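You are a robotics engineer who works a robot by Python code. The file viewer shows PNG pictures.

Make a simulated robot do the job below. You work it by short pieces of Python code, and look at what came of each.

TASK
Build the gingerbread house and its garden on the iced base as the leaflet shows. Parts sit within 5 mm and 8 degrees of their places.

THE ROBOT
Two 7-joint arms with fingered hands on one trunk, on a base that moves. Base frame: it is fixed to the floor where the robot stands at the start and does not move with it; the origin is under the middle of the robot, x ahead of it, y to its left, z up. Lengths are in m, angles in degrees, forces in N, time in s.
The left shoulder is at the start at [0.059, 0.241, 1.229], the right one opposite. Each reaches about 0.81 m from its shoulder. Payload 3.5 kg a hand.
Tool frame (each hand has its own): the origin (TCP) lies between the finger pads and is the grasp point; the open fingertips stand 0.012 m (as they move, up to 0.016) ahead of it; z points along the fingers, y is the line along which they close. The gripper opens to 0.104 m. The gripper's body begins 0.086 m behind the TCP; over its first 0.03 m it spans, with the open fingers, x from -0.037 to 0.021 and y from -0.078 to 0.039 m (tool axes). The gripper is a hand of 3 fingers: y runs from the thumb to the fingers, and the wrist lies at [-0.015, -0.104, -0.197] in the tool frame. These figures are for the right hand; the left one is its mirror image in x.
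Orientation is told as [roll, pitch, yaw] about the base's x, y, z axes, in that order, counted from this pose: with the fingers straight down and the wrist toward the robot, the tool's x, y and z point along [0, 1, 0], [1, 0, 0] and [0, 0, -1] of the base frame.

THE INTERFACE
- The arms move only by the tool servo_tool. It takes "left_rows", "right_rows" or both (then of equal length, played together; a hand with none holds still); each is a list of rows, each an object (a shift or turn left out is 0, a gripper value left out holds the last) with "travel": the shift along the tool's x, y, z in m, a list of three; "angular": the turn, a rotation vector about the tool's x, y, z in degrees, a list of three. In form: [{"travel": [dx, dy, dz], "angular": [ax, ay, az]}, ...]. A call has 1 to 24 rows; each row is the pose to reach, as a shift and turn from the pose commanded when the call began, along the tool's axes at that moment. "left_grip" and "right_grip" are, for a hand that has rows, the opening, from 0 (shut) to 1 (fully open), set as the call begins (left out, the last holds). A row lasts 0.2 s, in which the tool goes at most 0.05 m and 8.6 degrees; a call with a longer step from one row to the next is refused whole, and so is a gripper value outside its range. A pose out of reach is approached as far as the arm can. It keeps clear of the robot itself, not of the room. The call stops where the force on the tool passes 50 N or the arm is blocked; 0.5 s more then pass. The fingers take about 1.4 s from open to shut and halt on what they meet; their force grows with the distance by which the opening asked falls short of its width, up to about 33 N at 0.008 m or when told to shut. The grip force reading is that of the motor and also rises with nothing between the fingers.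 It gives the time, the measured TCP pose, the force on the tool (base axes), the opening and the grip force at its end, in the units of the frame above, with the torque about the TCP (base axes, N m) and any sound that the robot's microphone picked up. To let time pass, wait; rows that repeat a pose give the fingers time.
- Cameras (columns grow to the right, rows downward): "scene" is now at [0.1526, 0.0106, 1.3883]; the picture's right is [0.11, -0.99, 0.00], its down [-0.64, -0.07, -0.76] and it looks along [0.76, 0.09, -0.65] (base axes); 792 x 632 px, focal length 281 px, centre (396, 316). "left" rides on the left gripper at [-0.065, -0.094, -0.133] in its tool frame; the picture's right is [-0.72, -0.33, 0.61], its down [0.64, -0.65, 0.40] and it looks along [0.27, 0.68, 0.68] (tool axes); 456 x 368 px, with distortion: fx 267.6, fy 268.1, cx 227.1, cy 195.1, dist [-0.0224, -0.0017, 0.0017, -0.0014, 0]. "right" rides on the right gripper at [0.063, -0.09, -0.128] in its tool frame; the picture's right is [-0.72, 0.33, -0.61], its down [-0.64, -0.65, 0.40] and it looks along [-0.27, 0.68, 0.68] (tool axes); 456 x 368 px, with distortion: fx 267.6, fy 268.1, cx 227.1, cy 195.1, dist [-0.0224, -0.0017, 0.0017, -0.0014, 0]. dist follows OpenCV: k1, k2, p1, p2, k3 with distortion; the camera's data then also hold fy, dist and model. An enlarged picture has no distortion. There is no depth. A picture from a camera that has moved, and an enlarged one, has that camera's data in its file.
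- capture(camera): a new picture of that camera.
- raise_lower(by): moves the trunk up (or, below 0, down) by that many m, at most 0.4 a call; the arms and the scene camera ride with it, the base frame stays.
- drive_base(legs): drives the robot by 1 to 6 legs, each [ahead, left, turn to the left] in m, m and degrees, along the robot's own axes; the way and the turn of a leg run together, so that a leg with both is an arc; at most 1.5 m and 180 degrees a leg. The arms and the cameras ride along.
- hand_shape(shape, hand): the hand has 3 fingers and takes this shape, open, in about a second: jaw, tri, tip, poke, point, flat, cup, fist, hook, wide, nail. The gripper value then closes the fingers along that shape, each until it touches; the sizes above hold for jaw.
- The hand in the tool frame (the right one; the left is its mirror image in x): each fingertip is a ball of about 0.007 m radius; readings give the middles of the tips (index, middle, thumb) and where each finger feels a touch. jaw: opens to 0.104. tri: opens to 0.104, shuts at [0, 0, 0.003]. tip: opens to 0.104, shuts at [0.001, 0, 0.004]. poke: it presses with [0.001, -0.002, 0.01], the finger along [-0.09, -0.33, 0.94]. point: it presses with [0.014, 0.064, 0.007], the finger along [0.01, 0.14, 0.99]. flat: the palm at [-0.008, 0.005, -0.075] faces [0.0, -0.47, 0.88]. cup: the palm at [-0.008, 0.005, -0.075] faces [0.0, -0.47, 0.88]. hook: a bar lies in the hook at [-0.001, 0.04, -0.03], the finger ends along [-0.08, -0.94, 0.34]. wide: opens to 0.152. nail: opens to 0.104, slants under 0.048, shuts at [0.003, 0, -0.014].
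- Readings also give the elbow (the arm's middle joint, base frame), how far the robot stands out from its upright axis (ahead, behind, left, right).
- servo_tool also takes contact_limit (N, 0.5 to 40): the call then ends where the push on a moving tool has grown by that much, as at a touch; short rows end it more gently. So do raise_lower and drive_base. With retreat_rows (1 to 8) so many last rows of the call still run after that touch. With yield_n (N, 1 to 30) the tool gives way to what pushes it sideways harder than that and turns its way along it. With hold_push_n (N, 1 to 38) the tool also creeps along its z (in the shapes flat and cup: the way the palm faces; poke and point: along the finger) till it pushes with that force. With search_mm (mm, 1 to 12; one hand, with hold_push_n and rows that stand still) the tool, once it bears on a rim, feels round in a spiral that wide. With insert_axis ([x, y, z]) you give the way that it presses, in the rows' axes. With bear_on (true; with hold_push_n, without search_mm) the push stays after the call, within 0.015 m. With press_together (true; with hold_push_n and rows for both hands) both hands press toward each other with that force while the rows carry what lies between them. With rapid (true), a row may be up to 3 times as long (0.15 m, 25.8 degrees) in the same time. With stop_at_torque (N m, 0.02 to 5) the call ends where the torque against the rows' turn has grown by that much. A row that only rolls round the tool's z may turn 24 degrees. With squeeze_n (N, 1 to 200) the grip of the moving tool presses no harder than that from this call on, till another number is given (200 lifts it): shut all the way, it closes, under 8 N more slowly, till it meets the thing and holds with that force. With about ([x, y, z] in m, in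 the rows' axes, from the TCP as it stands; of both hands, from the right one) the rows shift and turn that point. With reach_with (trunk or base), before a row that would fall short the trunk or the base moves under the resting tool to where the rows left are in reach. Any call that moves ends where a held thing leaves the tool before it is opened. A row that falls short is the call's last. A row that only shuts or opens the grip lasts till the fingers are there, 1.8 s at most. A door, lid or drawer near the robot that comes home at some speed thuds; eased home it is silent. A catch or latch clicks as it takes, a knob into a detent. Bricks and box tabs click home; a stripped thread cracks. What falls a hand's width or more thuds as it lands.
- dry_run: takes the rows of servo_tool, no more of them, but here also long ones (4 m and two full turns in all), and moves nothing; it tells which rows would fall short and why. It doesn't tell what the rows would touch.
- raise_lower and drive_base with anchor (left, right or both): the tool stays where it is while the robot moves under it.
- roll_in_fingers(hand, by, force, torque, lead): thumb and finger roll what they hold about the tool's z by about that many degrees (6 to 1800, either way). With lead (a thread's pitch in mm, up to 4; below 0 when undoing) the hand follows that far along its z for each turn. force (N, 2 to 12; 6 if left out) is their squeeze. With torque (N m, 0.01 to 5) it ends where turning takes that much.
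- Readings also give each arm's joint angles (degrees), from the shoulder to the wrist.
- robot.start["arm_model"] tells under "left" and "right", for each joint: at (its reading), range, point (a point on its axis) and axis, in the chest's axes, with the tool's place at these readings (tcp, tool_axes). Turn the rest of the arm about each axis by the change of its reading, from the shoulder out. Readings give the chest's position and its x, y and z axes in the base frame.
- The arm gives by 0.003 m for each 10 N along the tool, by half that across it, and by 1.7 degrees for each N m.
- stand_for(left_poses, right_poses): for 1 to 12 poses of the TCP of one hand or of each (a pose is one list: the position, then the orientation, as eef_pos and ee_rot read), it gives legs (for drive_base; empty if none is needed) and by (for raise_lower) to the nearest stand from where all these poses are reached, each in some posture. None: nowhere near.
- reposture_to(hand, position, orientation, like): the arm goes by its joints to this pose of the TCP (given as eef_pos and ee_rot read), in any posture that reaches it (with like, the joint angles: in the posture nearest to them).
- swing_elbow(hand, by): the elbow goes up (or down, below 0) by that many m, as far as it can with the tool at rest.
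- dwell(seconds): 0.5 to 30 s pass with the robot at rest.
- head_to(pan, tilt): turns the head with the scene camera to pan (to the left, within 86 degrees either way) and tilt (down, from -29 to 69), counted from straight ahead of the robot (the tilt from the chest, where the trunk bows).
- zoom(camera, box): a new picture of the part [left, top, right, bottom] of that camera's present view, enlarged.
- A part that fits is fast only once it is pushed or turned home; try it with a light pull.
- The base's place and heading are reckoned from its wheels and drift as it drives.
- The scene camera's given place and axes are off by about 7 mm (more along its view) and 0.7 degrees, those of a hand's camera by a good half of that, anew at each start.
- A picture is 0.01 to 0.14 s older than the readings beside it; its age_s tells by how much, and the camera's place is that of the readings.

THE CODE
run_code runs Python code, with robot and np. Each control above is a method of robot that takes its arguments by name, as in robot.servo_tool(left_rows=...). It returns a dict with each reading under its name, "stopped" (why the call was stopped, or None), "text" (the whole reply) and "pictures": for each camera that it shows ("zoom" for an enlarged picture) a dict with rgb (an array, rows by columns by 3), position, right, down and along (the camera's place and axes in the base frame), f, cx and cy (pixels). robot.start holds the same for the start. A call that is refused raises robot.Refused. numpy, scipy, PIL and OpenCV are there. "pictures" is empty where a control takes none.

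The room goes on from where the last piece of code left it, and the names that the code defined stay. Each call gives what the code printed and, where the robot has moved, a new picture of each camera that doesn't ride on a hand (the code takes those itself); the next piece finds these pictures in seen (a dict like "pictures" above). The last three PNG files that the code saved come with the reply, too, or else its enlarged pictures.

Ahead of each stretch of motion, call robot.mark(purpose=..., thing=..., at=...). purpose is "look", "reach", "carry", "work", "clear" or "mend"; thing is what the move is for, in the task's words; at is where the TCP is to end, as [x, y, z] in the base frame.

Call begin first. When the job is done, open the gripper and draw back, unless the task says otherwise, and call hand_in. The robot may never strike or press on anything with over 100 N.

Request:
begin()

```text
The code runs in /workdir/runs/start0.
t: 0.0
left_eef_pos: [0.4514, 0.2056, 1.0858]
left_ee_rot: [0.0, 0.0, -0.1]
left_force: [-0.1, 0.0, 0.4]
left_ft_torque: [0.01, 0.03, -0.01]
left_width: 0.1036
left_grasp_force: 0.1
left_shape: jaw
left_fingertips: [[-0.0058, 0.0585, 0.0035], [0.0108, 0.0588, 0.0044], [0.0002, -0.059, 0.0016]]
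left_joint angles: [59.0, 38.7, -32.5, 131.2, 46.2, -115.1, 53.4]
left_elbow: [0.2702, 0.4189, 1.0995]
right_eef_pos: [0.4412, -0.1696, 1.1069]
right_ee_rot: [-0.1, 0.1, 0.0]
right_force: [0.5, 0.5, 0.4]
right_ft_torque: [-0.01, -0.01, -0.01]
right_width: 0.1036
right_grasp_force: 0.0
right_shape: jaw
right_fingertips: [[0.0056, 0.0583, 0.0033], [-0.0105, 0.0595, 0.0037], [0.0005, -0.0587, 0.0018]]
right_joint angles: [71.4, 38.2, -44.3, 131.2, 52.7, -115.2, 65.0]
right_elbow: [0.2935, -0.4106, 1.1429]
trunk travel left (down, up): [-0.325, 0.429]
robot x, y, heading: [0.0022, 0.0011, -0.1]
stands out: [0.526, 0.24, 0.491, 0.486]
chest position: [0.0389, -0.0006, 1.2309]
chest axes: [[0.9941, 0.0, -0.1082], [0.0, 1.0, 0.0], [0.1082, 0.0, 0.9941]]
head pan, tilt: [6.5, 40.3]
at 0 s; pictures: scene
```

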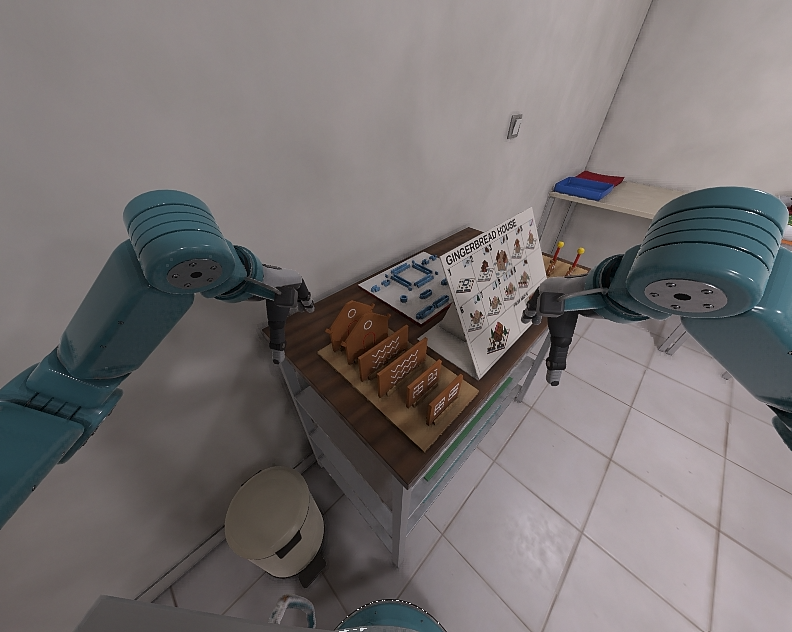

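```python
from PIL import Image
def save(p,name):
    Image.fromarray(p['rgb']).save(name)
print(robot.start.keys())
print({k:v for k,v in robot.start['pictures']['scene'].items() if k!='rgb'})
for i,b in enumerate([[430,195,570,385],[310,280,490,460],[350,230,470,340]]):
    r=robot.zoom(camera='scene',box=b)
    p=r['pictures']['zoom']; print(p['rgb'].shape,{k:v for k,v in p.items() if k!='rgb'})
    save(p,f'z{i}.png')
print(robot.start['arm_model'])
```

```text
dict_keys(['stopped', 'text', 't', 'left_eef_pos', 'left_ee_rot', 'left_force', 'left_ft_torque', 'left_width', 'left_grasp_force', 'left_shape', 'left_fingertips', 'left_joint angles', 'left_elbow', 'right_eef_pos', 'right_ee_rot', 'right_force', 'right_ft_torque', 'right_width', 'right_grasp_force', 'right_shape', 'right_fingertips', 'right_joint angles', 'right_elbow', 'trunk travel left (down, up)', 'robot x, y, heading', 'stands out', 'chest position', 'chest axes', 'head pan, tilt', 'pictures', 'arm_model'])
{'position': array([0.1526, 0.0106, 1.3883]), 'right': array([ 0.1139, -0.9935,  0.    ]), 'down': array([-0.6421, -0.0736, -0.7631]), 'along': array([ 0.7581,  0.0869, -0.6463]), 'f': 281.2, 'cx': 396.0, 'cy': 316.0, 'age_s': 0.031}
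(632, 792, 3) {'position': array([0.1526, 0.0106, 1.3883]), 'right': array([ 0.1139, -0.9935,  0.    ]), 'down': array([-0.6421, -0.0736, -0.7631]), 'along': array([ 0.7581,  0.0869, -0.6463]), 'f': 935.4, 'cx': 50.1, 'cy': 402.5, 'age_s': 0.031}
(632, 792, 3) {'position': array([0.1526, 0.0106, 1.3883]), 'right': array([ 0.1139, -0.9935,  0.    ]), 'down': array([-0.6421, -0.0736, -0.7631]), 'along': array([ 0.7581,  0.0869, -0.6463]), 'f': 987.4, 'cx': 382.0, 'cy': 126.4, 'age_s': 0.031}
(632, 792, 3) {'position': array([0.1526, 0.0106, 1.3883]), 'right': array([ 0.1139, -0.9935,  0.    ]), 'down': array([-0.6421, -0.0736, -0.7631]), 'along': array([ 0.7581,  0.0869, -0.6463]), 'f': 1615.7, 'cx': 315.6, 'cy': 494.1, 'age_s': 0.031}
{'left': {'at': [59.01, 38.65, -32.52, 131.18, 46.16, -115.11, 53.43], 'range': [[-66.0, 170.0], [-23.0, 147.0], [-147.0, 147.0], [2.0, 144.0], [-164.0, 164.0], [-115.0, 115.0], [-172.0, 172.0]], 'point': [[0.02, 0.1735, 0.0], [0.02, 0.2405, 0.0], [0.0806, 0.297, -0.0364], [0.2427, 0.4168, -0.1055], [0.2799, 0.3576, -0.0433], [0.2994, 0.2199, 0.0852], [0.337, 0.2199, 0.0451]], 'axis': [[0.0, -1.0, 0.0], [0.5149, 0.0, 0.8572], [-0.6695, -0.6246, 0.4021], [0.1747, -0.6585, -0.732], [-0.1027, 0.7272, -0.6787], [-0.5854, -0.5958, -0.5499], [-0.6846, 0.0, 0.7289]], 'slides': [False, False, False, False, False, False, False], 'tcp': [0.4245, 0.2048, -0.0996], 'tool_axes': [[0.0, 1.0, 0.0], [0.9941, 0.0, 0.1081], [0.1081, 0.0, -0.9941]]}, 'right': {'at': [71.44, 38.19, -44.26, 131.22, 52.73, -115.16, 64.96], 'range': [[-66.0, 170.0], [-23.0, 147.0], [-147.0, 147.0], [2.0, 144.0], [-164.0, 164.0], [-115.0, 115.0], [-172.0, 172.0]], 'point': [[0.02, -0.1735, 0.0], [0.02, -0.2405, 0.0], [0.0874, -0.2965, -0.0226], [0.263, -0.4112, -0.0599], [0.2901, -0.3411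, -0.0041], [0.2879, -0.1859, 0.1043], [0.3255, -0.1859, 0.0642]], 'axis': [[0.0, -1.0, 0.0], [-0.3182, 0.0, -0.948], [0.7452, -0.6182, -0.2501], [-0.1976, -0.5629, 0.8026], [-0.0119, 0.82, 0.5722], [0.6604, -0.4233, 0.6203], [0.6846, 0.0, -0.7289]], 'slides': [False, False, False, False, False, False, False], 'tcp': [0.413, -0.1708, -0.0805], 'tool_axes': [[0.0, 1.0, 0.0], [0.9941, 0.0, 0.1081], [0.1081, 0.0, -0.9941]]}}
at 0 s; pictures: z0.png, z1.png, z2.png
```

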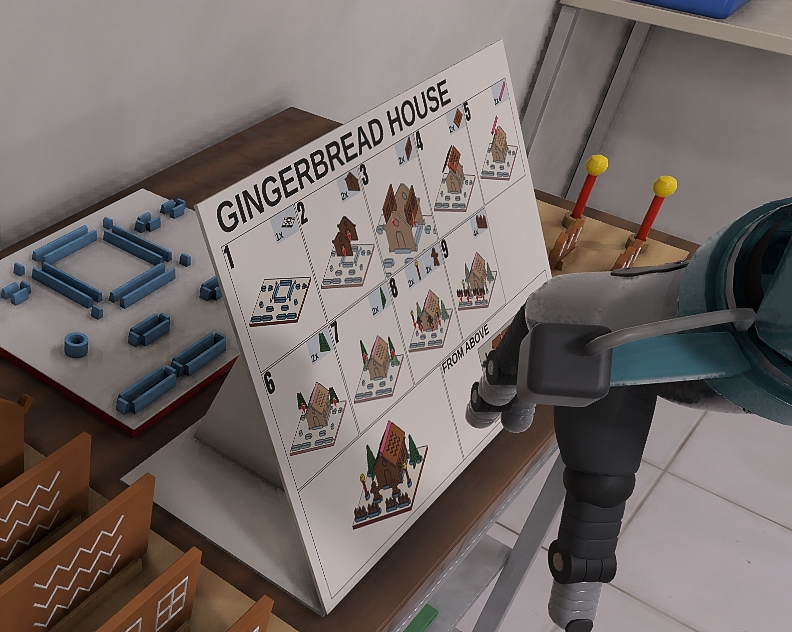

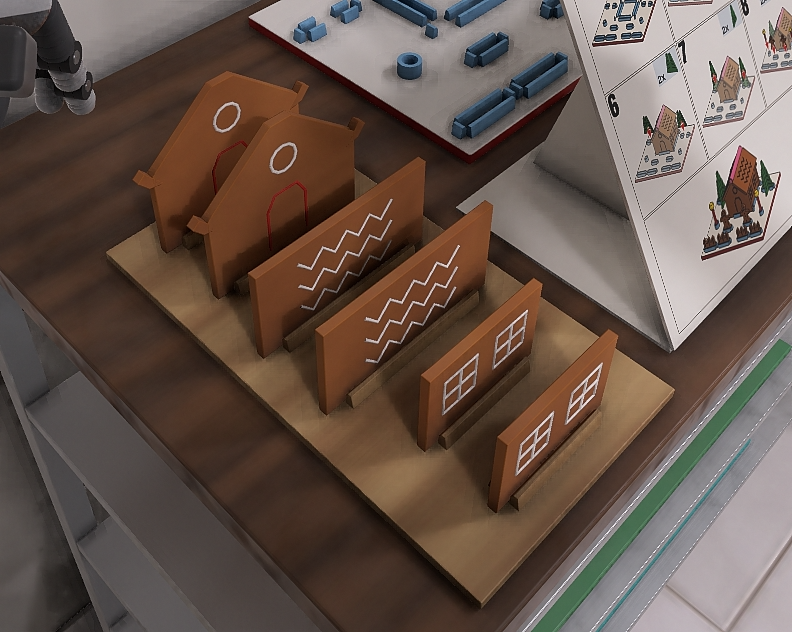

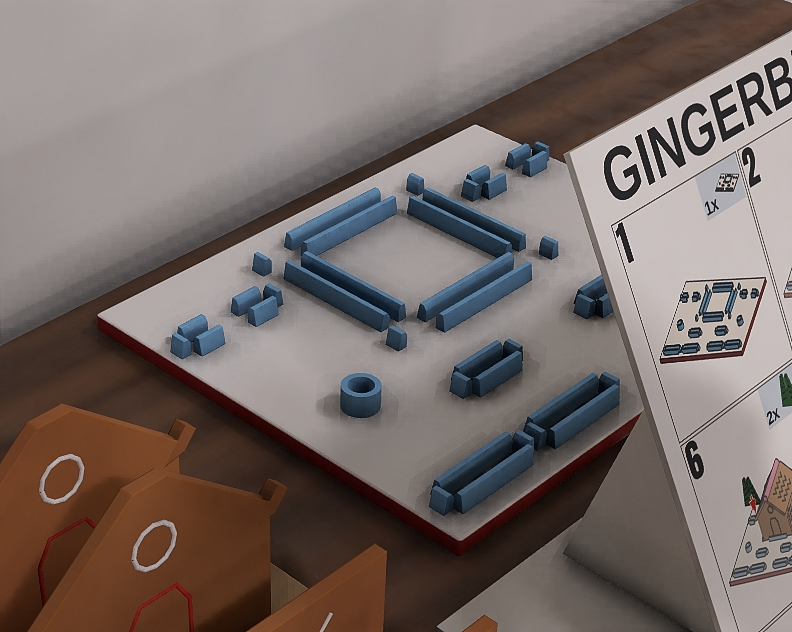

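```python
for i,b in enumerate([[440,235,510,305],[485,205,555,275],[450,280,550,380]]):
    r=robot.zoom(camera='scene',box=b)
    p=r['pictures']['zoom']
    save(p,f'z{i}.png')
print(r['text'])
```

```text
6.32 times; it has an f, cx and cy of its own
at 0 s; pictures: z0.png, z1.png, z2.png
```

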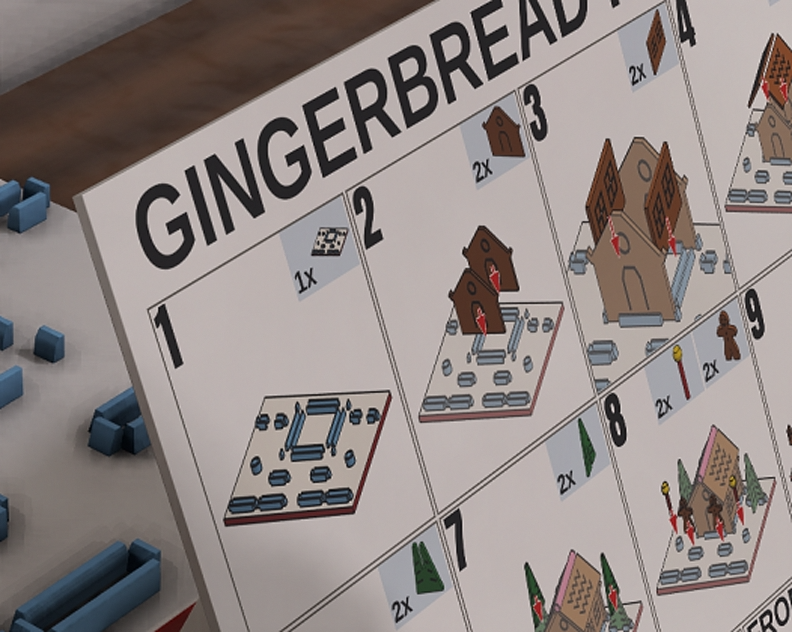

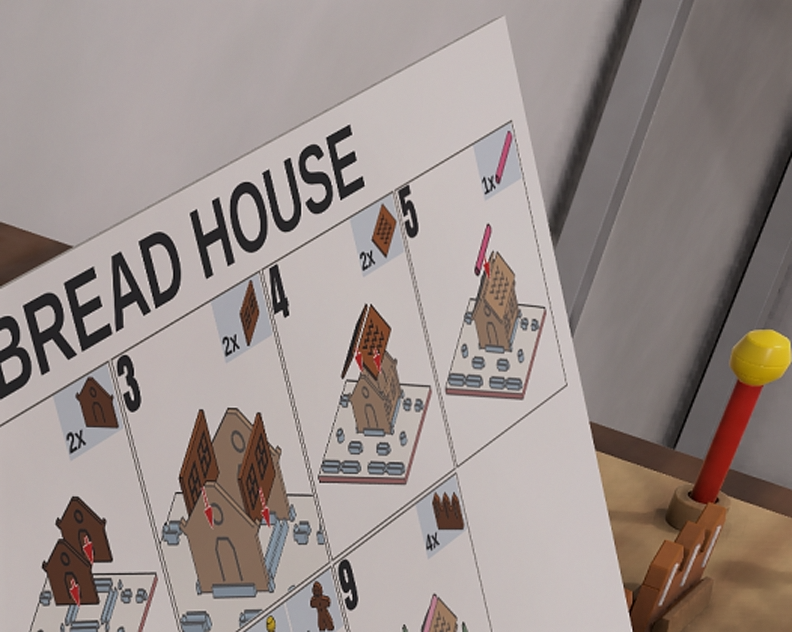

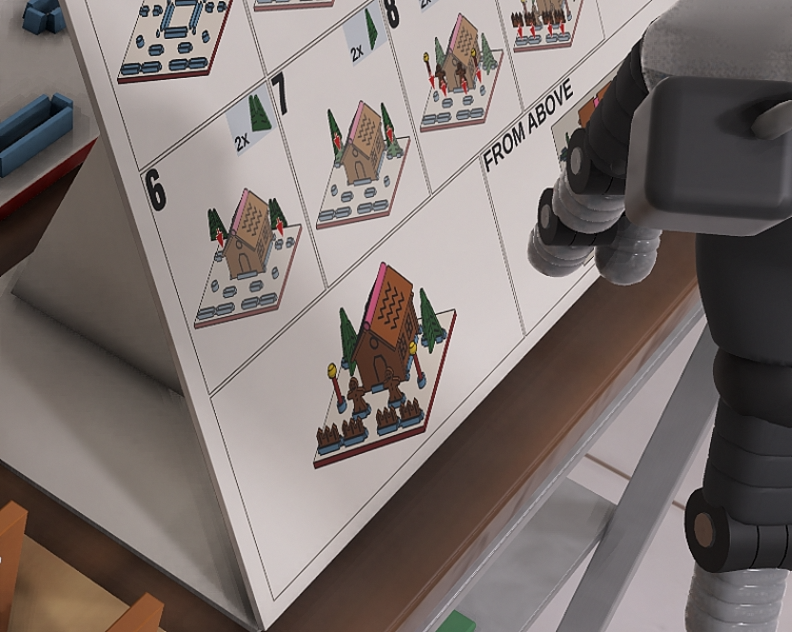

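```python
def ray(p,u,v):
    d=p['along']+p['right']*(u-p['cx'])/p['f']+p['down']*(v-p['cy'])/p['f']
    return np.array(p['position']),d/np.linalg.norm(d)
def onz(p,u,v,z):
    o,d=ray(p,u,v); return o+d*(z-o[2])/d[2]
def proj(p,X):
    X=np.asarray(X,float)-p['position']; z=X@p['along']
    return np.stack([p['cx']+p['f']*(X@p['right'])/z,p['cy']+p['f']*(X@p['down'])/z],-1)
S0=robot.start['pictures']['scene']
np.set_printoptions(precision=4,suppress=True,linewidth=160)
f=onz(S0,397,566,0); print(f)
o,d=ray(S0,408,487)
for z in [0.7,0.75,0.8,0.85,0.9]: print(z,onz(S0,408,487,z))
for i,b in enumerate([[330,420,530,600],[500,150,700,350],[220,250,420,420]]):
    r=robot.zoom(camera='scene',box=b)
    p=r['pictures']['zoom']
    save(p,f'z{i}.png'); globals()[f'Z{i}']=p
```

```text
[0.3493 0.0294 0.    ]
0.7 [0.3835 0.0104 0.7   ]
0.75 [0.3667 0.0105 0.75  ]
0.8 [0.35   0.0105 0.8   ]
0.85 [0.3332 0.0105 0.85  ]
0.9 [0.3164 0.0105 0.9   ]
at 0 s; pictures: z0.png, z1.png, z2.png
```

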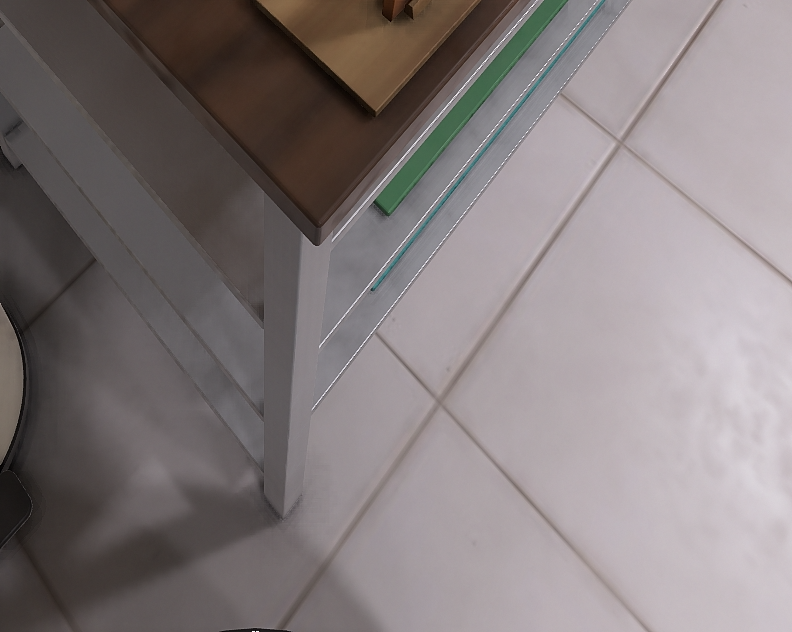

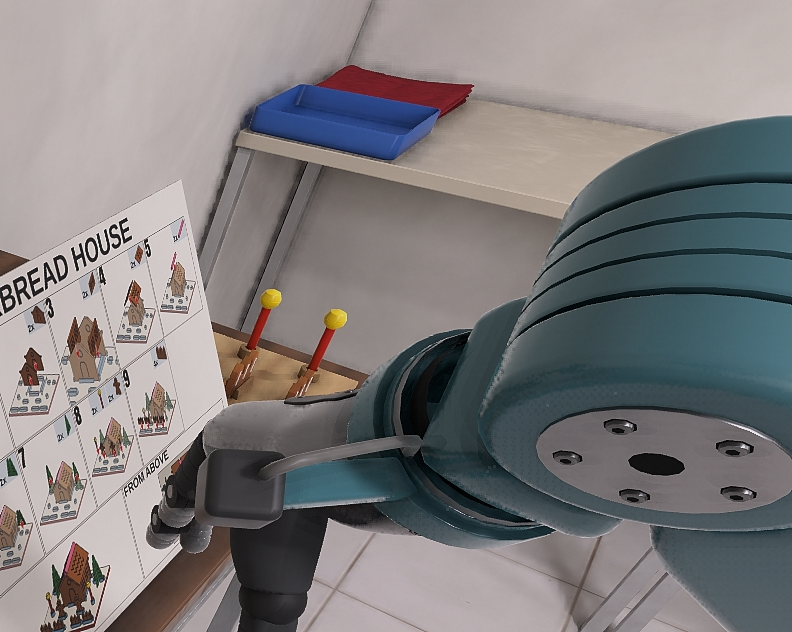

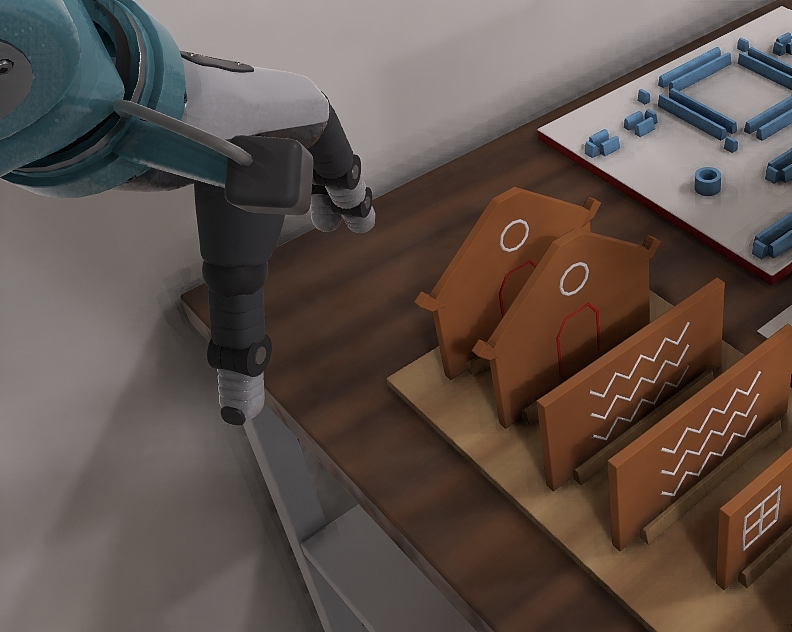

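```python
for z in [0.8,0.85]:
    print('z',z)
    for n,(u,v) in dict(cFL=(408,487),cBL=(262,330),cBR=(467,227),rightedge=(588,270),leafBL=(479,380),baseBL=(358,286),baseFL=(421,325),baseBR=(424,251),rackFL=(424,453),rackFR=(478,392),rackBL=(318,352),leafback=(419,338),frontedge=(530,352)).items():
        print(n,onz(S0,u,v,z))
print(onz(Z0,283,518,0),onz(Z0,317,243,0.8),onz(Z0,317,243,0.85))
print('bin',onz(S0,265,505,0.4),onz(S0,310,572,0.02))
print('tile',onz(Z0,441,402,0),onz(Z0,620,143,0),onz(Z0,650,631,0))
print('shelf foot',onz(S0,670,352,0),onz(S0,728,378,0))
```

```text
z 0.8
cFL [0.35   0.0105 0.8   ]
cBL [0.7302 0.4892 0.8   ]
cBR [ 1.5916 -0.1938  0.8   ]
rightedge [ 1.2141 -0.6431  0.8   ]
leafBL [ 0.6158 -0.1495  0.8   ]
baseBL [0.9974 0.2491 0.8   ]
baseFL [0.8084 0.0073 0.8   ]
baseBR [1.3017 0.0168 0.8   ]
rackFL [ 0.4165 -0.0171  0.8   ]
rackFR [ 0.5789 -0.1431  0.8   ]
rackBL [0.6621 0.2898 0.8   ]
leafback [0.7502 0.0105 0.8   ]
frontedge [ 0.73   -0.3025  0.8   ]
z 0.85
cFL [0.3332 0.0105 0.85  ]
cBL [0.6811 0.4485 0.85  ]
cBR [ 1.4693 -0.1765  0.85  ]
rightedge [ 1.1239 -0.5875  0.85  ]
leafBL [ 0.5764 -0.1359  0.85  ]
baseBL [0.9256 0.2288 0.85  ]
baseFL [0.7527 0.0076 0.85  ]
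baseBR [1.2041 0.0163 0.85  ]
rackFL [ 0.394  -0.0147  0.85  ]
rackFR [ 0.5427 -0.13    0.85  ]
rackBL [0.6188 0.266  0.85  ]
leafback [0.6994 0.0105 0.85  ]
frontedge [ 0.6809 -0.2759  0.85  ]
[0.3454 0.0259 0.    ] [0.3461 0.0111 0.8   ] [0.3297 0.011  0.85  ]
bin [0.3858 0.4371 0.4   ] [0.2941 0.3409 0.02  ]
tile [ 0.4642 -0.1414  0.    ] [ 0.7769 -0.3856  0.    ] [ 0.3029 -0.3453  0.    ]
shelf foot [ 1.6209 -1.6512  0.    ] [ 1.4326 -1.8681  0.    ]
at 0 s; pictures: none, as the robot has not moved
```

```python
zt=0.83
O=onz(S0,408,487,zt); th=np.radians(52)
U=np.array([np.cos(th),np.sin(th),0]);V=np.array([-np.sin(th),np.cos(th),0])
def tf(P): P=np.asarray(P)-O; return np.array([P@U,P@V,P[2]])
for n,(u,v) in dict(cFL=(408,487),cBL=(262,330),cBR=(467,227),rightedge=(588,270),leafBL=(479,380),baseBL=(358,286),baseFL=(421,325),baseBR=(424,251),rackFL=(424,453),rackFR=(478,392),rackBL=(318,352),leafback=(419,338),frontedge=(530,352)).items():
    print(n,tf(onz(S0,u,v,zt)))
def onv(p,u,v,vv):
    o,d=ray(p,u,v); t=(vv-(o-O)@V)/(d@V); return o+d*t
vv=tf(onz(S0,479,380,zt))[1]
TL=tf(onv(S0,440,254,vv));print('leaf TL',TL)
o,d=ray(S0,532,207); t=(TL[0]-(o-O)@U)/(d@U); print('leaf TR',tf(o+d*t))
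print('robot',tf([0,0,0]),'bin',tf(onz(S0,310,572,0.02)),'shelf',tf(onz(S0,670,352,0)),tf(onz(S0,728,378,0)))
print('wall',tf(onz(S0,160,585,0)))
print(O)
```

```text
cFL [0. 0. 0.]
cBL [ 0.5802 -0.0047  0.    ]
cBR [ 0.5727 -1.0479  0.    ]
rightedge [ 0.0162 -1.0281  0.    ]
leafBL [ 0.0357 -0.2922  0.    ]
baseBL [ 0.5568 -0.3448  0.    ]
baseFL [ 0.2655 -0.3447  0.    ]
baseBR [ 0.5608 -0.708   0.    ]
rackFL [ 0.0183 -0.0658  0.    ]
rackFR [ 0.0189 -0.2609  0.    ]
rackBL [ 0.3912 -0.0702  0.    ]
leafback [ 0.2339 -0.2993  0.    ]
frontedge [-0.012 -0.467  0.   ]
leaf TL [ 0.1898 -0.2922  0.2798]
leaf TR [ 0.1898 -0.7366  0.2664]
robot [-0.2175  0.2614 -0.83  ] bin [ 0.2322  0.2395 -0.81  ] shelf [-0.5208 -2.0325 -0.83  ] [-0.8076 -2.0176 -0.83  ]
wall [ 0.5907  0.6374 -0.83  ]
[0.3399 0.0105 0.83  ]
at 0 s; pictures: none, as the robot has not moved
```

```python
import time,pickle,cv2
PICS={}
def zoom(name,box,cam='scene',show=True):
    p=robot.zoom(camera=cam,box=box)['pictures']['zoom']; PICS[name]=p
    if show: save(p,name+'.png')
    return p
zoom('a_base',[345,230,477,335],show=False)
zoom('a_gable',[310,285,442,390])
zoom('a_walls',[360,350,492,455])
zoom('a_right',[500,215,632,320])
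PICS['a_full']=S0
for c in ['left','right']:
    r=robot.capture(camera=c); PICS['a_'+c]=r['pictures'][c]; print({k:v for k,v in r['pictures'][c].items() if k!='rgb'})
def T2B(d,v,z): return O+U*d+V*v+np.array([0,0,z])
for P,y in [((0.5,-0.52,0.12),52),((0.29,-0.42,0.04),52),((0.29,-0.42,0.04),-38),((0.35,-0.16,0.12),52)]:
    r=robot.stand_for(left_poses=[list(T2B(*P))+[0,0,y]]); print(r['text'])
```

```text
{'position': array([0.358 , 0.1382, 1.2188]), 'right': array([-0.3271, -0.7185, -0.6138]), 'down': array([-0.6516,  0.642 , -0.4041]), 'along': array([ 0.6844,  0.2678, -0.6782]), 'f': 267.6, 'cx': 227.1, 'cy': 195.1, 'fy': 268.1, 'dist': array([-0.0224, -0.0017,  0.0017, -0.0014,  0.    ]), 'model': 'radial', 'age_s': 0.026}
{'position': array([ 0.3488, -0.1067,  1.2341]), 'right': array([ 0.3268, -0.7192,  0.613 ]), 'down': array([-0.6526, -0.6409, -0.4043]), 'along': array([ 0.6837, -0.268 , -0.6788]), 'f': 267.6, 'cx': 227.1, 'cy': 195.1, 'fy': 268.1, 'dist': array([-0.0224, -0.0017,  0.0017, -0.0014,  0.    ]), 'model': 'radial', 'age_s': 0.032}
legs: [[0.45, -0.375, 0.0]]
by: -0.1
legs: [[0.3, -0.3, 0.0]]
by: 0.0
legs: [[0.3, -0.3, 0.0]]
by: 0.0
legs: [[0.075, 0.0, 0.0]]
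by: -0.1
at 0 s; pictures: scene, a_gable.png, a_walls.png, a_right.png
```

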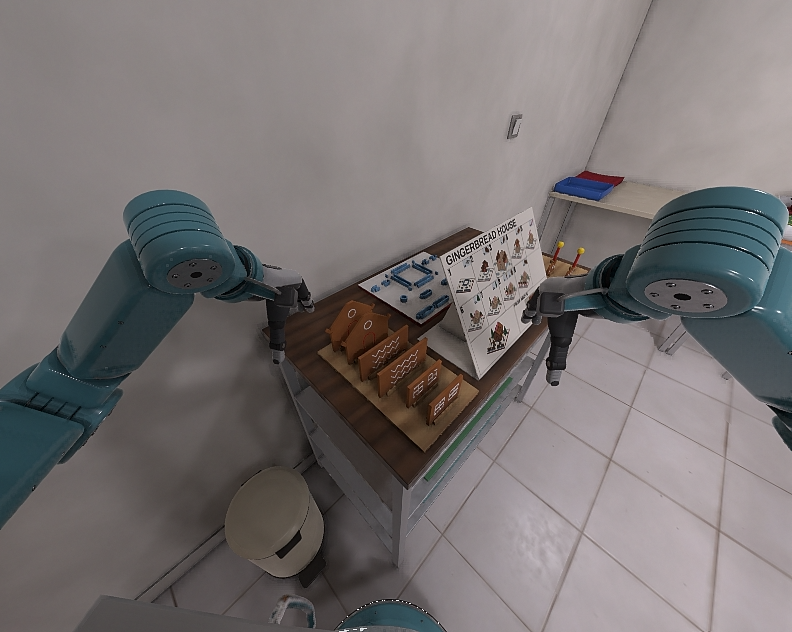

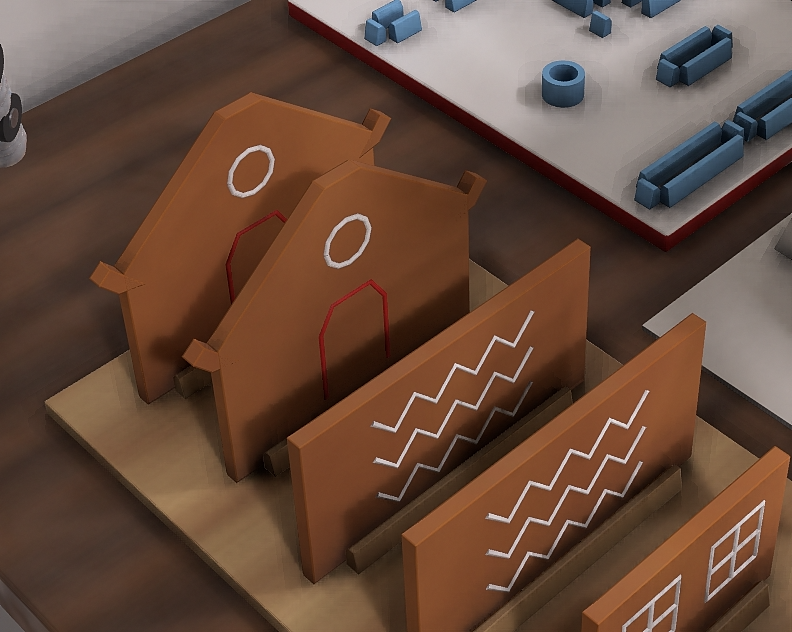

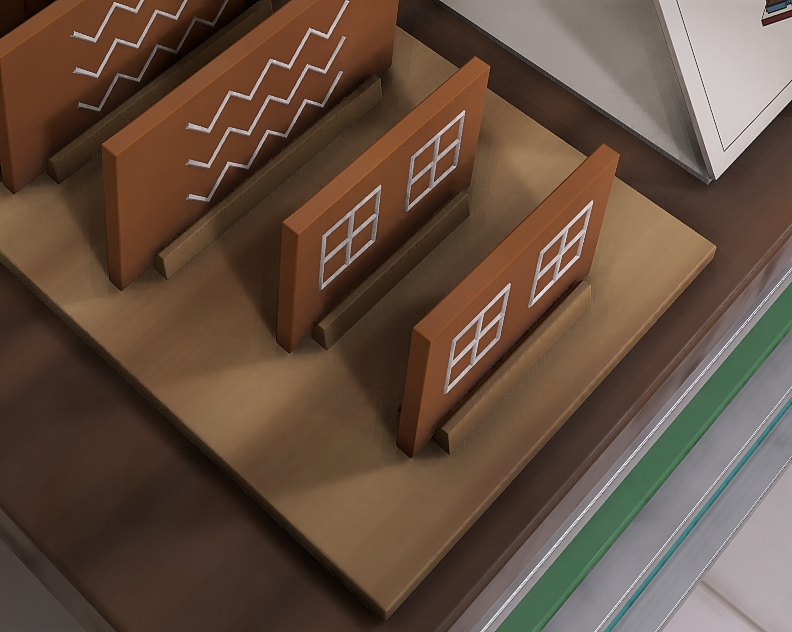

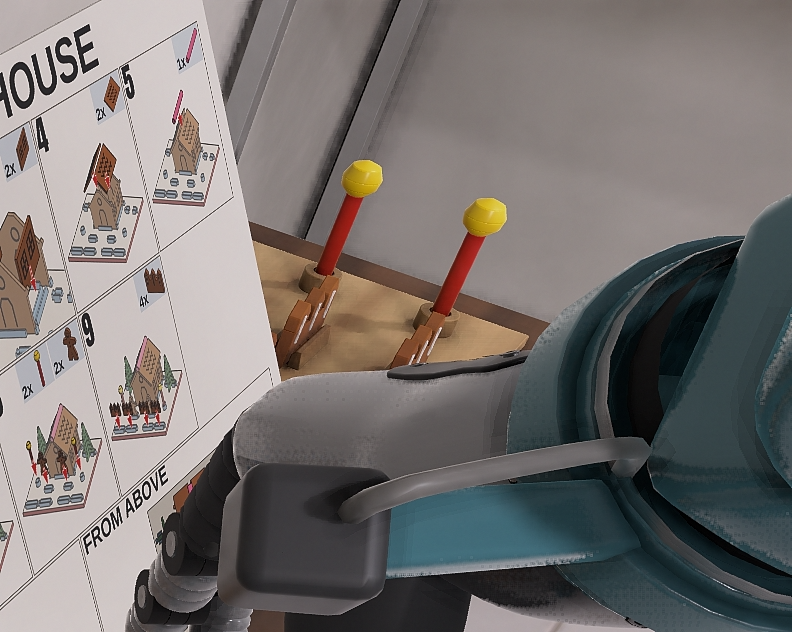

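```python
zoom('a_bottom',[60,430,460,632])
save(PICS['a_left'],'l.png');save(PICS['a_right'],'r.png')
print(onz(S0,100,597,0.8),onz(S0,280,622,0.8),onz(S0,100,597,1.0),onz(S0,392,600,0.3),onz(S0,392,600,1.2))
```

```text
[0.1512 0.4529 0.8   ] [0.1575 0.1766 0.8   ] [0.1517 0.3025 1.    ] [0.2355 0.0311 0.3   ] [0.1669 0.0141 1.2   ]
at 0 s; pictures: a_bottom.png, l.png, r.png
```

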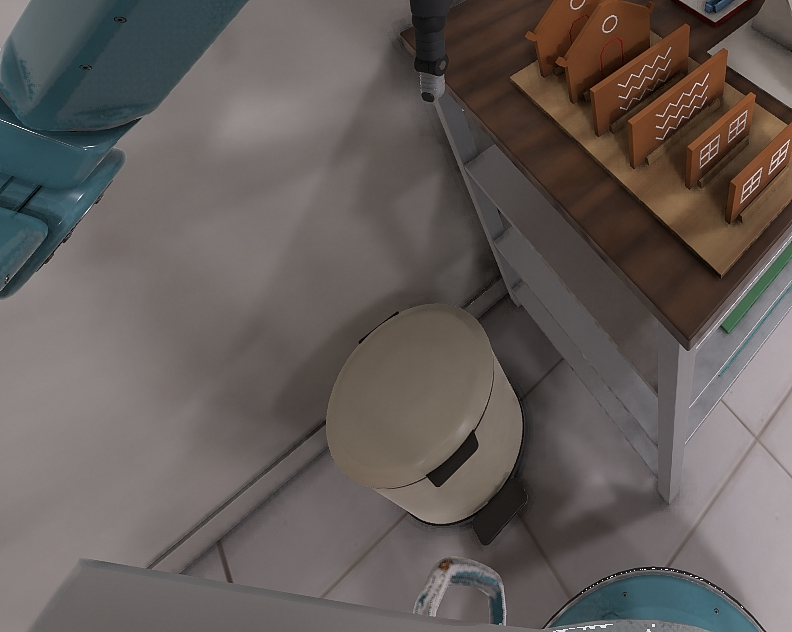

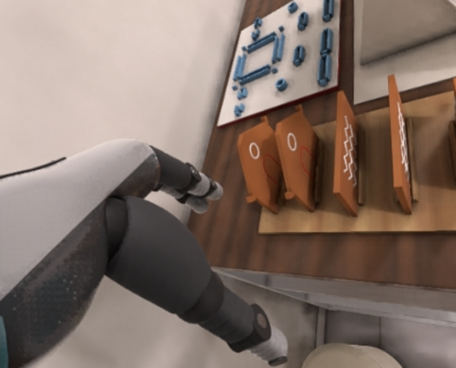

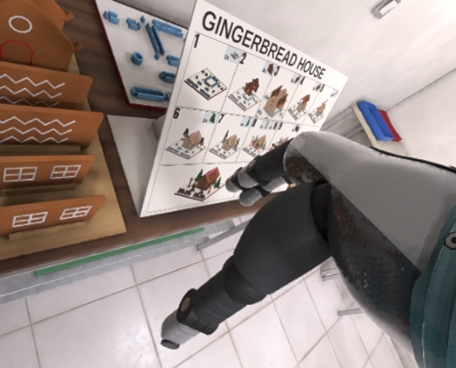

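```python
from scipy.spatial.transform import Rotation as Rot
R0=np.array([[0,1,0],[1,0,0],[0,0,-1.]]).T
def eul2R(e): return Rot.from_euler('xyz',e,degrees=True).as_matrix()@R0
def R2eul(R): return Rot.from_matrix(R@R0.T).as_euler('xyz',degrees=True)
for x in [0.7,0.8,0.9,1.0]:
  for z in [0.9,1.0,1.1,1.2]:
    r=robot.stand_for(left_poses=[[x,0.24,z,0,0,0]]); print(x,z,r['text'].replace('\n',' '))
st=robot.start
P=np.array(st['left_eef_pos']);R=eul2R(st['left_ee_rot'])
for tgt in [[0.8,0.24,0.96],[0.9,0.24,0.96]]:
    r=robot.dry_run(left_rows=[dict(travel=list(R.T@(np.array(tgt)-P)))]); print(r['text'])
```

```text
0.7 0.9 legs: [[0.075, 0.0, 0.0]] by: -0.1
0.7 1.0 legs: [[0.075, 0.0, 0.0]] by: 0.0
0.7 1.1 legs: [[0.075, 0.0, 0.0]] by: 0.0
0.7 1.2 legs: [[0.075, 0.0, 0.0], [0.0, 0.0, -15.0]] by: 0.0
0.8 0.9 legs: [[0.075, -0.075, 0.0], [0.0, 0.0, -15.0]] by: -0.2
0.8 1.0 legs: [[0.075, 0.0, 0.0], [0.0, 0.0, -30.0]] by: 0.0
0.8 1.1 legs: [[0.075, 0.0, 0.0], [0.0, 0.0, -30.0]] by: 0.0
0.8 1.2 legs: [[0.075, 0.075, 0.0], [0.0, 0.0, -30.0]] by: 0.1
0.9 0.9 legs: [[0.375, -0.3, 0.0]] by: -0.1
0.9 1.0 legs: [[0.375, -0.3, 0.0]] by: -0.1
0.9 1.1 legs: [[0.375, -0.3, 0.0], [0.0, 0.0, -15.0]] by: 0.0
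0.9 1.2 legs: [[0.375, -0.3, 0.0], [0.0, 0.0, -15.0]] by: 0.1
1.0 0.9 legs: [[0.375, -0.3, 0.0], [0.0, 0.0, -15.0]] by: -0.1
1.0 1.0 legs: [[0.375, -0.3, 0.0], [0.0, 0.0, -15.0]] by: -0.1
1.0 1.1 legs: [[0.375, -0.3, 0.0], [0.0, 0.0, -30.0]] by: 0.0
1.0 1.2 legs: [[0.375, -0.3, 0.0], [0.0, 0.0, -30.0]] by: 0.1
left hand would fall short: row 1 (row 1: the arm is stretched; short by 0.059 m and 0.0 degrees; the last pose is in reach with the trunk moved by -0.2 m; with reach_with the robot looks for a place from which the rows are in reach)
left fingertips at the last pose, as now bent (base frame): [[0.857, 0.234, 0.957], [0.858, 0.251, 0.956], [0.74, 0.24, 0.958]]
left hand would fall short: row 1 (row 1: the arm is stretched; short by 0.16 m and 0.0 degrees; no clear posture reaches the last pose from here; it does with the base 0.2 m ahead and 0.0 to the left; with reach_with the robot looks for a place from which the rows are in reach)
left fingertips at the last pose, as now bent (base frame): [[0.957, 0.234, 0.957], [0.958, 0.251, 0.956], [0.84, 0.24, 0.958]]
at 0 s; pictures: scene
```

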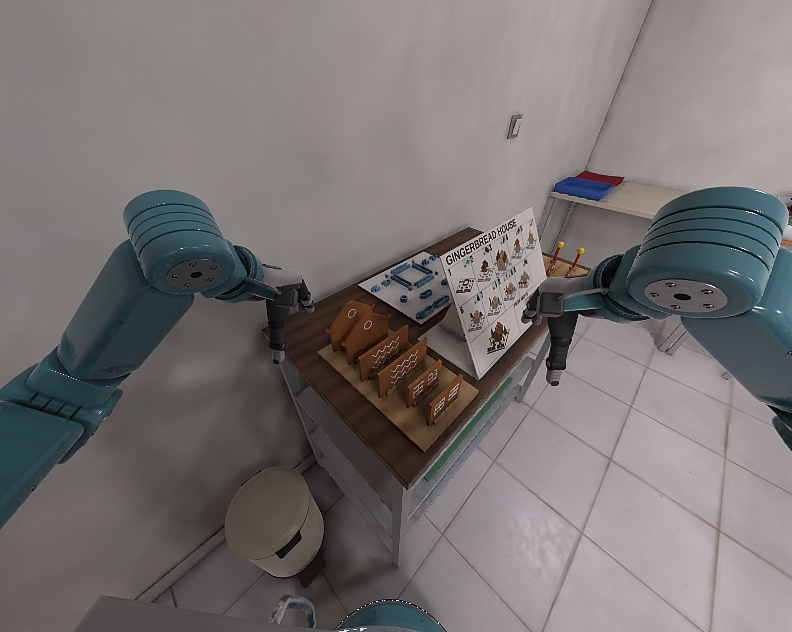

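```python
open('kin.py','w').write('''
import numpy as np
from scipy.spatial.transform import Rotation as Rot
from scipy.optimize import least_squares
R0=np.array([[0,1,0],[1,0,0],[0,0,-1.]]).T
def eul2R(e): return Rot.from_euler('xyz',e,degrees=True).as_matrix()@R0
def R2eul(R): return Rot.from_matrix(R@R0.T).as_euler('xyz',degrees=True)
def rot(ax,deg):
    ax=np.asarray(ax,float); ax=ax/np.linalg.norm(ax); a=np.radians(deg)
    K=np.array([[0,-ax[2],ax[1]],[ax[2],0,-ax[0]],[-ax[1],ax[0],0]])
    return np.eye(3)+np.sin(a)*K+(1-np.cos(a))*K@K
def Rx(a): return rot([1,0,0],a)
def Ry(a): return rot([0,1,0],a)
def Rz(a): return rot([0,0,1],a)
def H(R=None,p=None):
    T=np.eye(4)
    if R is not None: T[:3,:3]=R
    if p is not None: T[:3,3]=p
    return T
def inv(T): return H(T[:3,:3].T,-T[:3,:3].T@T[:3,3])
def ap(T,X): return np.asarray(X,float)@T[:3,:3].T+T[:3,3]
def orth(R):
    u,s,v=np.linalg.svd(R); return u@v
class Arm:
    def __init__(s,m):
        s.at=np.array(m['at']); s.rng=np.array(m['range']); s.pt=np.array(m['point']); s.ax=np.array(m['axis']); s.ax/=np.linalg.norm(s.ax,axis=1)[:,None]
        s.T0=H(orth(np.array(m['tool_axes']).T),m['tcp'])
    def fk(s,q):
        T=np.eye(4); P=[];A=[]
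        for i in range(7):
            P.append(ap(T,s.pt[i])); A.append(T[:3,:3]@s.ax[i])
            R=rot(s.ax[i],q[i]-s.at[i]); T=T@H(R,s.pt[i]-R@s.pt[i])
        return T@s.T0,np.array(P),np.array(A)
    def jac(s,q):
        T,P,A=s.fk(q); return T,P,A,np.vstack([np.cross(A,T[:3,3]-P).T,A.T])
    def ik(s,Tt,q0,it=60,marg=1.0):
        q=np.array(q0,float); lo=s.rng[:,0]+marg; hi=s.rng[:,1]-marg
        for k in range(it):
            T,P,A,J=s.jac(q)
            e=np.r_[Tt[:3,3]-T[:3,3],Rot.from_matrix(Tt[:3,:3]@T[:3,:3].T).as_rotvec()]
            if np.linalg.norm(e[:3])<2e-4 and np.linalg.norm(e[3:])<1e-3: return q,True
            W=np.diag([1,1,1,.25,.25,.25]); Jw=W@J; ew=W@e; free=np.ones(7,bool)
            for _ in range(3):
                Jf=Jw*free; dq=np.degrees(Jf.T@np.linalg.solve(Jf@Jf.T+1e-4*np.eye(6),ew))
                b=((q<=lo+1e-6)&(dq<0))|((q>=hi-1e-6)&(dq>0))
                if not b.any(): break
                free&=~b
            m=np.abs(dq).max()
            if m>15: dq*=15/m
            q=np.clip(q+dq,lo,hi)
        return q,False
    def selfmotion(s,Tt,q,step=6,n=60):
        out=[q.copy()]
        for sg in (1,-1):
            qq=q.copy(); prev=None
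            for k in range(n):
                T,P,A,J=s.jac(qq); nv=np.linalg.svd(J)[2][-1]
                if prev is None: nv=nv*sg*np.sign(nv[np.argmax(abs(nv))])
                elif nv@prev<0: nv=-nv
                prev=nv; q2=qq+nv*step
                if (q2<s.rng[:,0]+1).any() or (q2>s.rng[:,1]-1).any(): break
                qq,ok=s.ik(Tt,q2,10)
                if not ok: break
                if sg>0: out.append(qq.copy())
                else: out.insert(0,qq.copy())
        return np.array(out)
''')
import importlib,sys
sys.path.insert(0,'.')
from kin import *
ARM={h:Arm(robot.start['arm_model'][h]) for h in ['left','right']}
def chestT(r): return H(orth(np.array(r['chest axes']).T),r['chest position'])
def toolT(r,h): return H(eul2R(r[h+'_ee_rot']),r[h+'_eef_pos'])
for h in ARM:
    T,P,A=ARM[h].fk(st[h+'_joint angles']); C=chestT(st)
    print((C@T)[:3,3],st[h+'_eef_pos'],ap(C,P[3]),st[h+'_elbow'],ap(inv(T),P[5]),T[:3,:3].T@A[6])
    print(np.linalg.norm(P[3]-P[1]),np.linalg.norm(P[5]-P[3]))
    print('wrist px',proj(S0,ap(C,P[5])),'elbow',proj(S0,ap(C,P[3])),proj(S0,ap(C,P[4])),proj(S0,ap(C,P[6])), np.linalg.norm(ap(C,P[5])-S0['position']))
import os;print(os.cpu_count())
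try:
    import numba;print('numba')
except Exception as e: print(e)
print(type(st['left_eef_pos']),st['left_eef_pos'],st['left_ee_rot'])
```

```text
[0.45   0.2044 1.0859] [0.4514, 0.2056, 1.0858] [0.2686 0.4164 1.0998] [0.2702, 0.4189, 1.0995] [ 0.0151 -0.1044 -0.1972] [ 0.     -0.6018 -0.7986]
0.30299707832021844 0.27991246694271266
wrist px [171.5242 244.4207] elbow [ 41.8707 421.1362] [ 90.578 360.894] [217.1806 269.916 ] 0.3032544833146521
[ 0.4407 -0.1716  1.1057] [0.4412, -0.1696, 1.1069] [ 0.2938 -0.4118  1.1427] [0.2935, -0.4106, 1.1429] [-0.0151 -0.1044 -0.1972] [0.     0.6018 0.7986]
0.30294471012614516 0.2798959411595675
wrist px [739.5126 254.8166] elbow [931.0048 472.9412] [855.6076 392.3074] [664.6852 284.0562] 0.28273142485832686
2
No module named 'numba'
<class 'list'> [0.4514, 0.2056, 1.0858] [0.0, 0.0, -0.1]
at 0 s; pictures: none, as the robot has not moved
```

```python
def undist(p,uv):
    uv=np.asarray(uv,float).reshape(-1,1,2)
    K=np.array([[p['f'],0,p['cx']],[0,p.get('fy',p['f']),p['cy']],[0,0,1]])
    return cv2.undistortPoints(uv,K,p.get('dist',None)).reshape(-1,2)
def ray(p,u,v):
    x,y=undist(p,[u,v])[0]
    d=p['along']+p['right']*x+p['down']*y
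    return np.array(p['position']),d/np.linalg.norm(d)
def tri(obs):
    A=np.zeros((3,3));b=np.zeros(3)
    rs=[ray(p,*uv) for p,uv in obs]
    for o,d in rs:
        M=np.eye(3)-np.outer(d,d);A+=M;b+=M@o
    X=np.linalg.solve(A,b); return X,[round(float(np.linalg.norm(np.cross(X-o,d)))*1000,1) for o,d in rs]
zoom('a_l1',[200,0,456,240],'left')
zoom('a_r1',[0,0,256,240],'right')
zoom('a_base',[345,230,477,335])
```

```text
at 0 s; pictures: a_l1.png, a_r1.png, a_base.png
```

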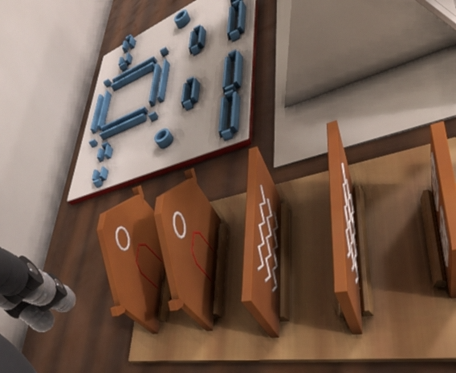

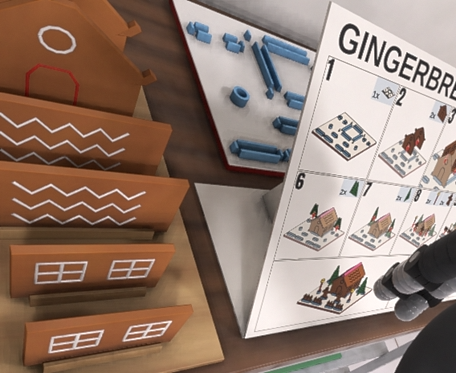

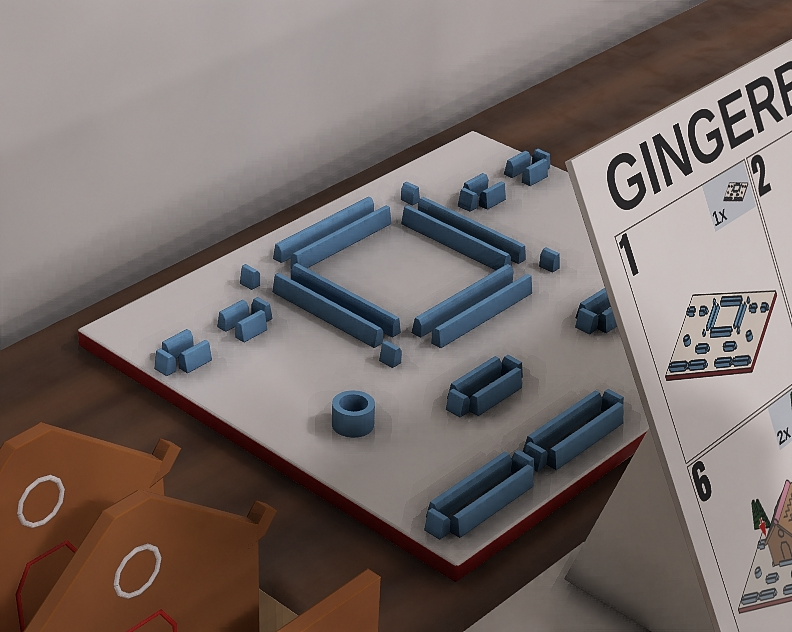

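```python
pb,pg,pw,pl,pr=[PICS[k] for k in ['a_base','a_gable','a_walls','a_l1','a_r1']]
print('base FL top',tri([(pb,(457,567)),(pl,(249,141)),(pr,(226,165))]))
print('base BL top',tri([(pb,(79,329)),(pl,(67,200))]))
print('rack BL top',tri([(pg,(45,404)),(pl,(129,360))]))
print('rack FR top',tri([(pw,(717,247)),(pr,(224,359))]))
print('leaf plate',tri([(pg,(643,326)),(pl,(274,165)),(pr,(195,184))]))
print('leaf TL',tri([(pb,(566,161)),(pr,(330,2))]))
print('roof2 TR',tri([(pg,(706,320)),(pl,(336,123)),(pr,(189,181))]))
print('wall1 TR',tri([(pw,(619,153)),(pr,(193,309))]))
```

```text
base FL top (array([0.7346, 0.0037, 0.8632]), [5.5, 1.3, 4.5])
base BL top (array([0.8786, 0.2146, 0.888 ]), [0.1, 0.1])
rack BL top (array([0.5891, 0.2513, 0.8833]), [0.1, 0.1])
rack FR top (array([ 0.5363, -0.1352,  0.8578]), [5.1, 5.1])
leaf plate (array([0.6857, 0.0097, 0.8554]), [5.9, 2.5, 5.0])
leaf TL (array([ 0.6886, -0.0188,  1.1016]), [1.1, 1.1])
roof2 TR (array([ 0.605 , -0.0123,  0.9402]), [4.7, 3.2, 2.5])
wall1 TR (array([ 0.5227, -0.0872,  0.9236]), [4.1, 4.1])
at 0 s; pictures: none, as the robot has not moved
```

```python
zt=0.85
O=onz(S0,408,487,zt)
zb=zt+0.012
for n,uv in dict(FL=(457,567),BL=(79,329),BR=(473,131),Fmid=(645,433)).items(): print(n,tf(onz(pb,*uv,zb)))
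for n,uv in dict(stopFL=(390,367),stopBL=(250,289),stopFR=(552,271),frontrailL=(438,347),frontrailR=(531,296),leftrailF=(378,347),leftrailB=(274,292),lamp=(353,424),man_l=(458,416),fence1=(438,538),fence2R=(623,422),tree1=(166,375),tree2=(246,342)).items(): print(n,tf(onz(pb,*uv,zb)))
zr=zt+0.006
def ond(p,u,v,dd):
    o,d=ray(p,u,v); t=(dd-(o-O)@U)/(d@U); return o+d*t
for n,p,b,pts in [('gableB',pg,(149,403),[(127,290),(222,109),(254,93),(380,140)]),('gableF',pg,(238,483),[(219,365),(321,180),(357,163),(469,207)]),('roofB',pg,(314,583),[(298,447),(591,245)]),('roofF',pw,(121,290),[(115,154)]),('wallB',pw,(290,353),[(296,233),(490,66)]),('wallF',pw,(411,457),[(429,340),(619,153)])]:
    B=tf(onz(p,*b,zr)); print(n,B,[tf(ond(p,*uv,B[0])) for uv in pts])
print('leaf BL',tf(onz(pw,713,181,zt)),'plate back',tf(onz(pg,643,326,zt)))
vv=tf(onz(pw,713,181,zt))[1]
TL=tf(onv(pb,566,161,vv));print('leaf TL',TL, tf(ond(S0,532,207,TL[0])))
print('support',tf(onz(pb,566,580,zt+0.003)))
```

```text
FL [ 0.2493 -0.3242  0.012 ]
BL [ 0.5281 -0.3273  0.012 ]
BR [ 0.523  -0.6595  0.012 ]
Fmid [ 0.2476 -0.47    0.012 ]
stopFL [ 0.3802 -0.4215  0.012 ]
stopBL [ 0.4898 -0.4224  0.012 ]
stopFR [ 0.3782 -0.5593  0.012 ]
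frontrailL [ 0.3743 -0.4539  0.012 ]
frontrailR [ 0.3701 -0.5298  0.012 ]
leftrailF [ 0.3977 -0.4309  0.012 ]
leftrailB [ 0.4777 -0.4298  0.012 ]
lamp [ 0.3596 -0.3705  0.012 ]
man_l [ 0.3254 -0.4137  0.012 ]
fence1 [ 0.2692 -0.3335  0.012 ]
fence2R [ 0.2612 -0.4696  0.012 ]
tree1 [ 0.4608 -0.3318  0.012 ]
tree2 [ 0.4527 -0.3835  0.012 ]
gableB [ 0.3412 -0.0954  0.006 ] [array([ 0.3412, -0.096 ,  0.0718]), array([ 0.3412, -0.1521,  0.1321]), array([ 0.3412, -0.1681,  0.1314]), array([ 0.3412, -0.2314,  0.0712])]
gableF [ 0.28   -0.0947  0.006 ] [array([ 0.28  , -0.0949,  0.0746]), array([ 0.28  , -0.151 ,  0.1323]), array([ 0.28  , -0.1687,  0.1302]), array([ 0.28  , -0.2267,  0.0721])]
roofB [ 0.2205 -0.0845  0.006 ] [array([ 0.2205, -0.085 ,  0.0839]), array([ 0.2205, -0.2376,  0.0813])]
roofF [ 0.1601 -0.0841  0.006 ] [array([ 0.1601, -0.0852,  0.0838])]
wallB [ 0.0992 -0.1083  0.006 ] [array([ 0.0992, -0.1082,  0.0768]), array([ 0.0992, -0.2115,  0.0733])]
wallF [ 0.0441 -0.1082  0.006 ] [array([ 0.0441, -0.1087,  0.0758]), array([ 0.0441, -0.2116,  0.073 ])]
leaf BL [ 0.0347 -0.2815  0.    ] plate back [ 0.2261 -0.2817  0.    ]
leaf TL [ 0.1837 -0.2815  0.2637] [ 0.1837 -0.7123  0.2562]
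support [ 0.2129 -0.3612  0.003 ]
at 0 s; pictures: none, as the robot has not moved
```

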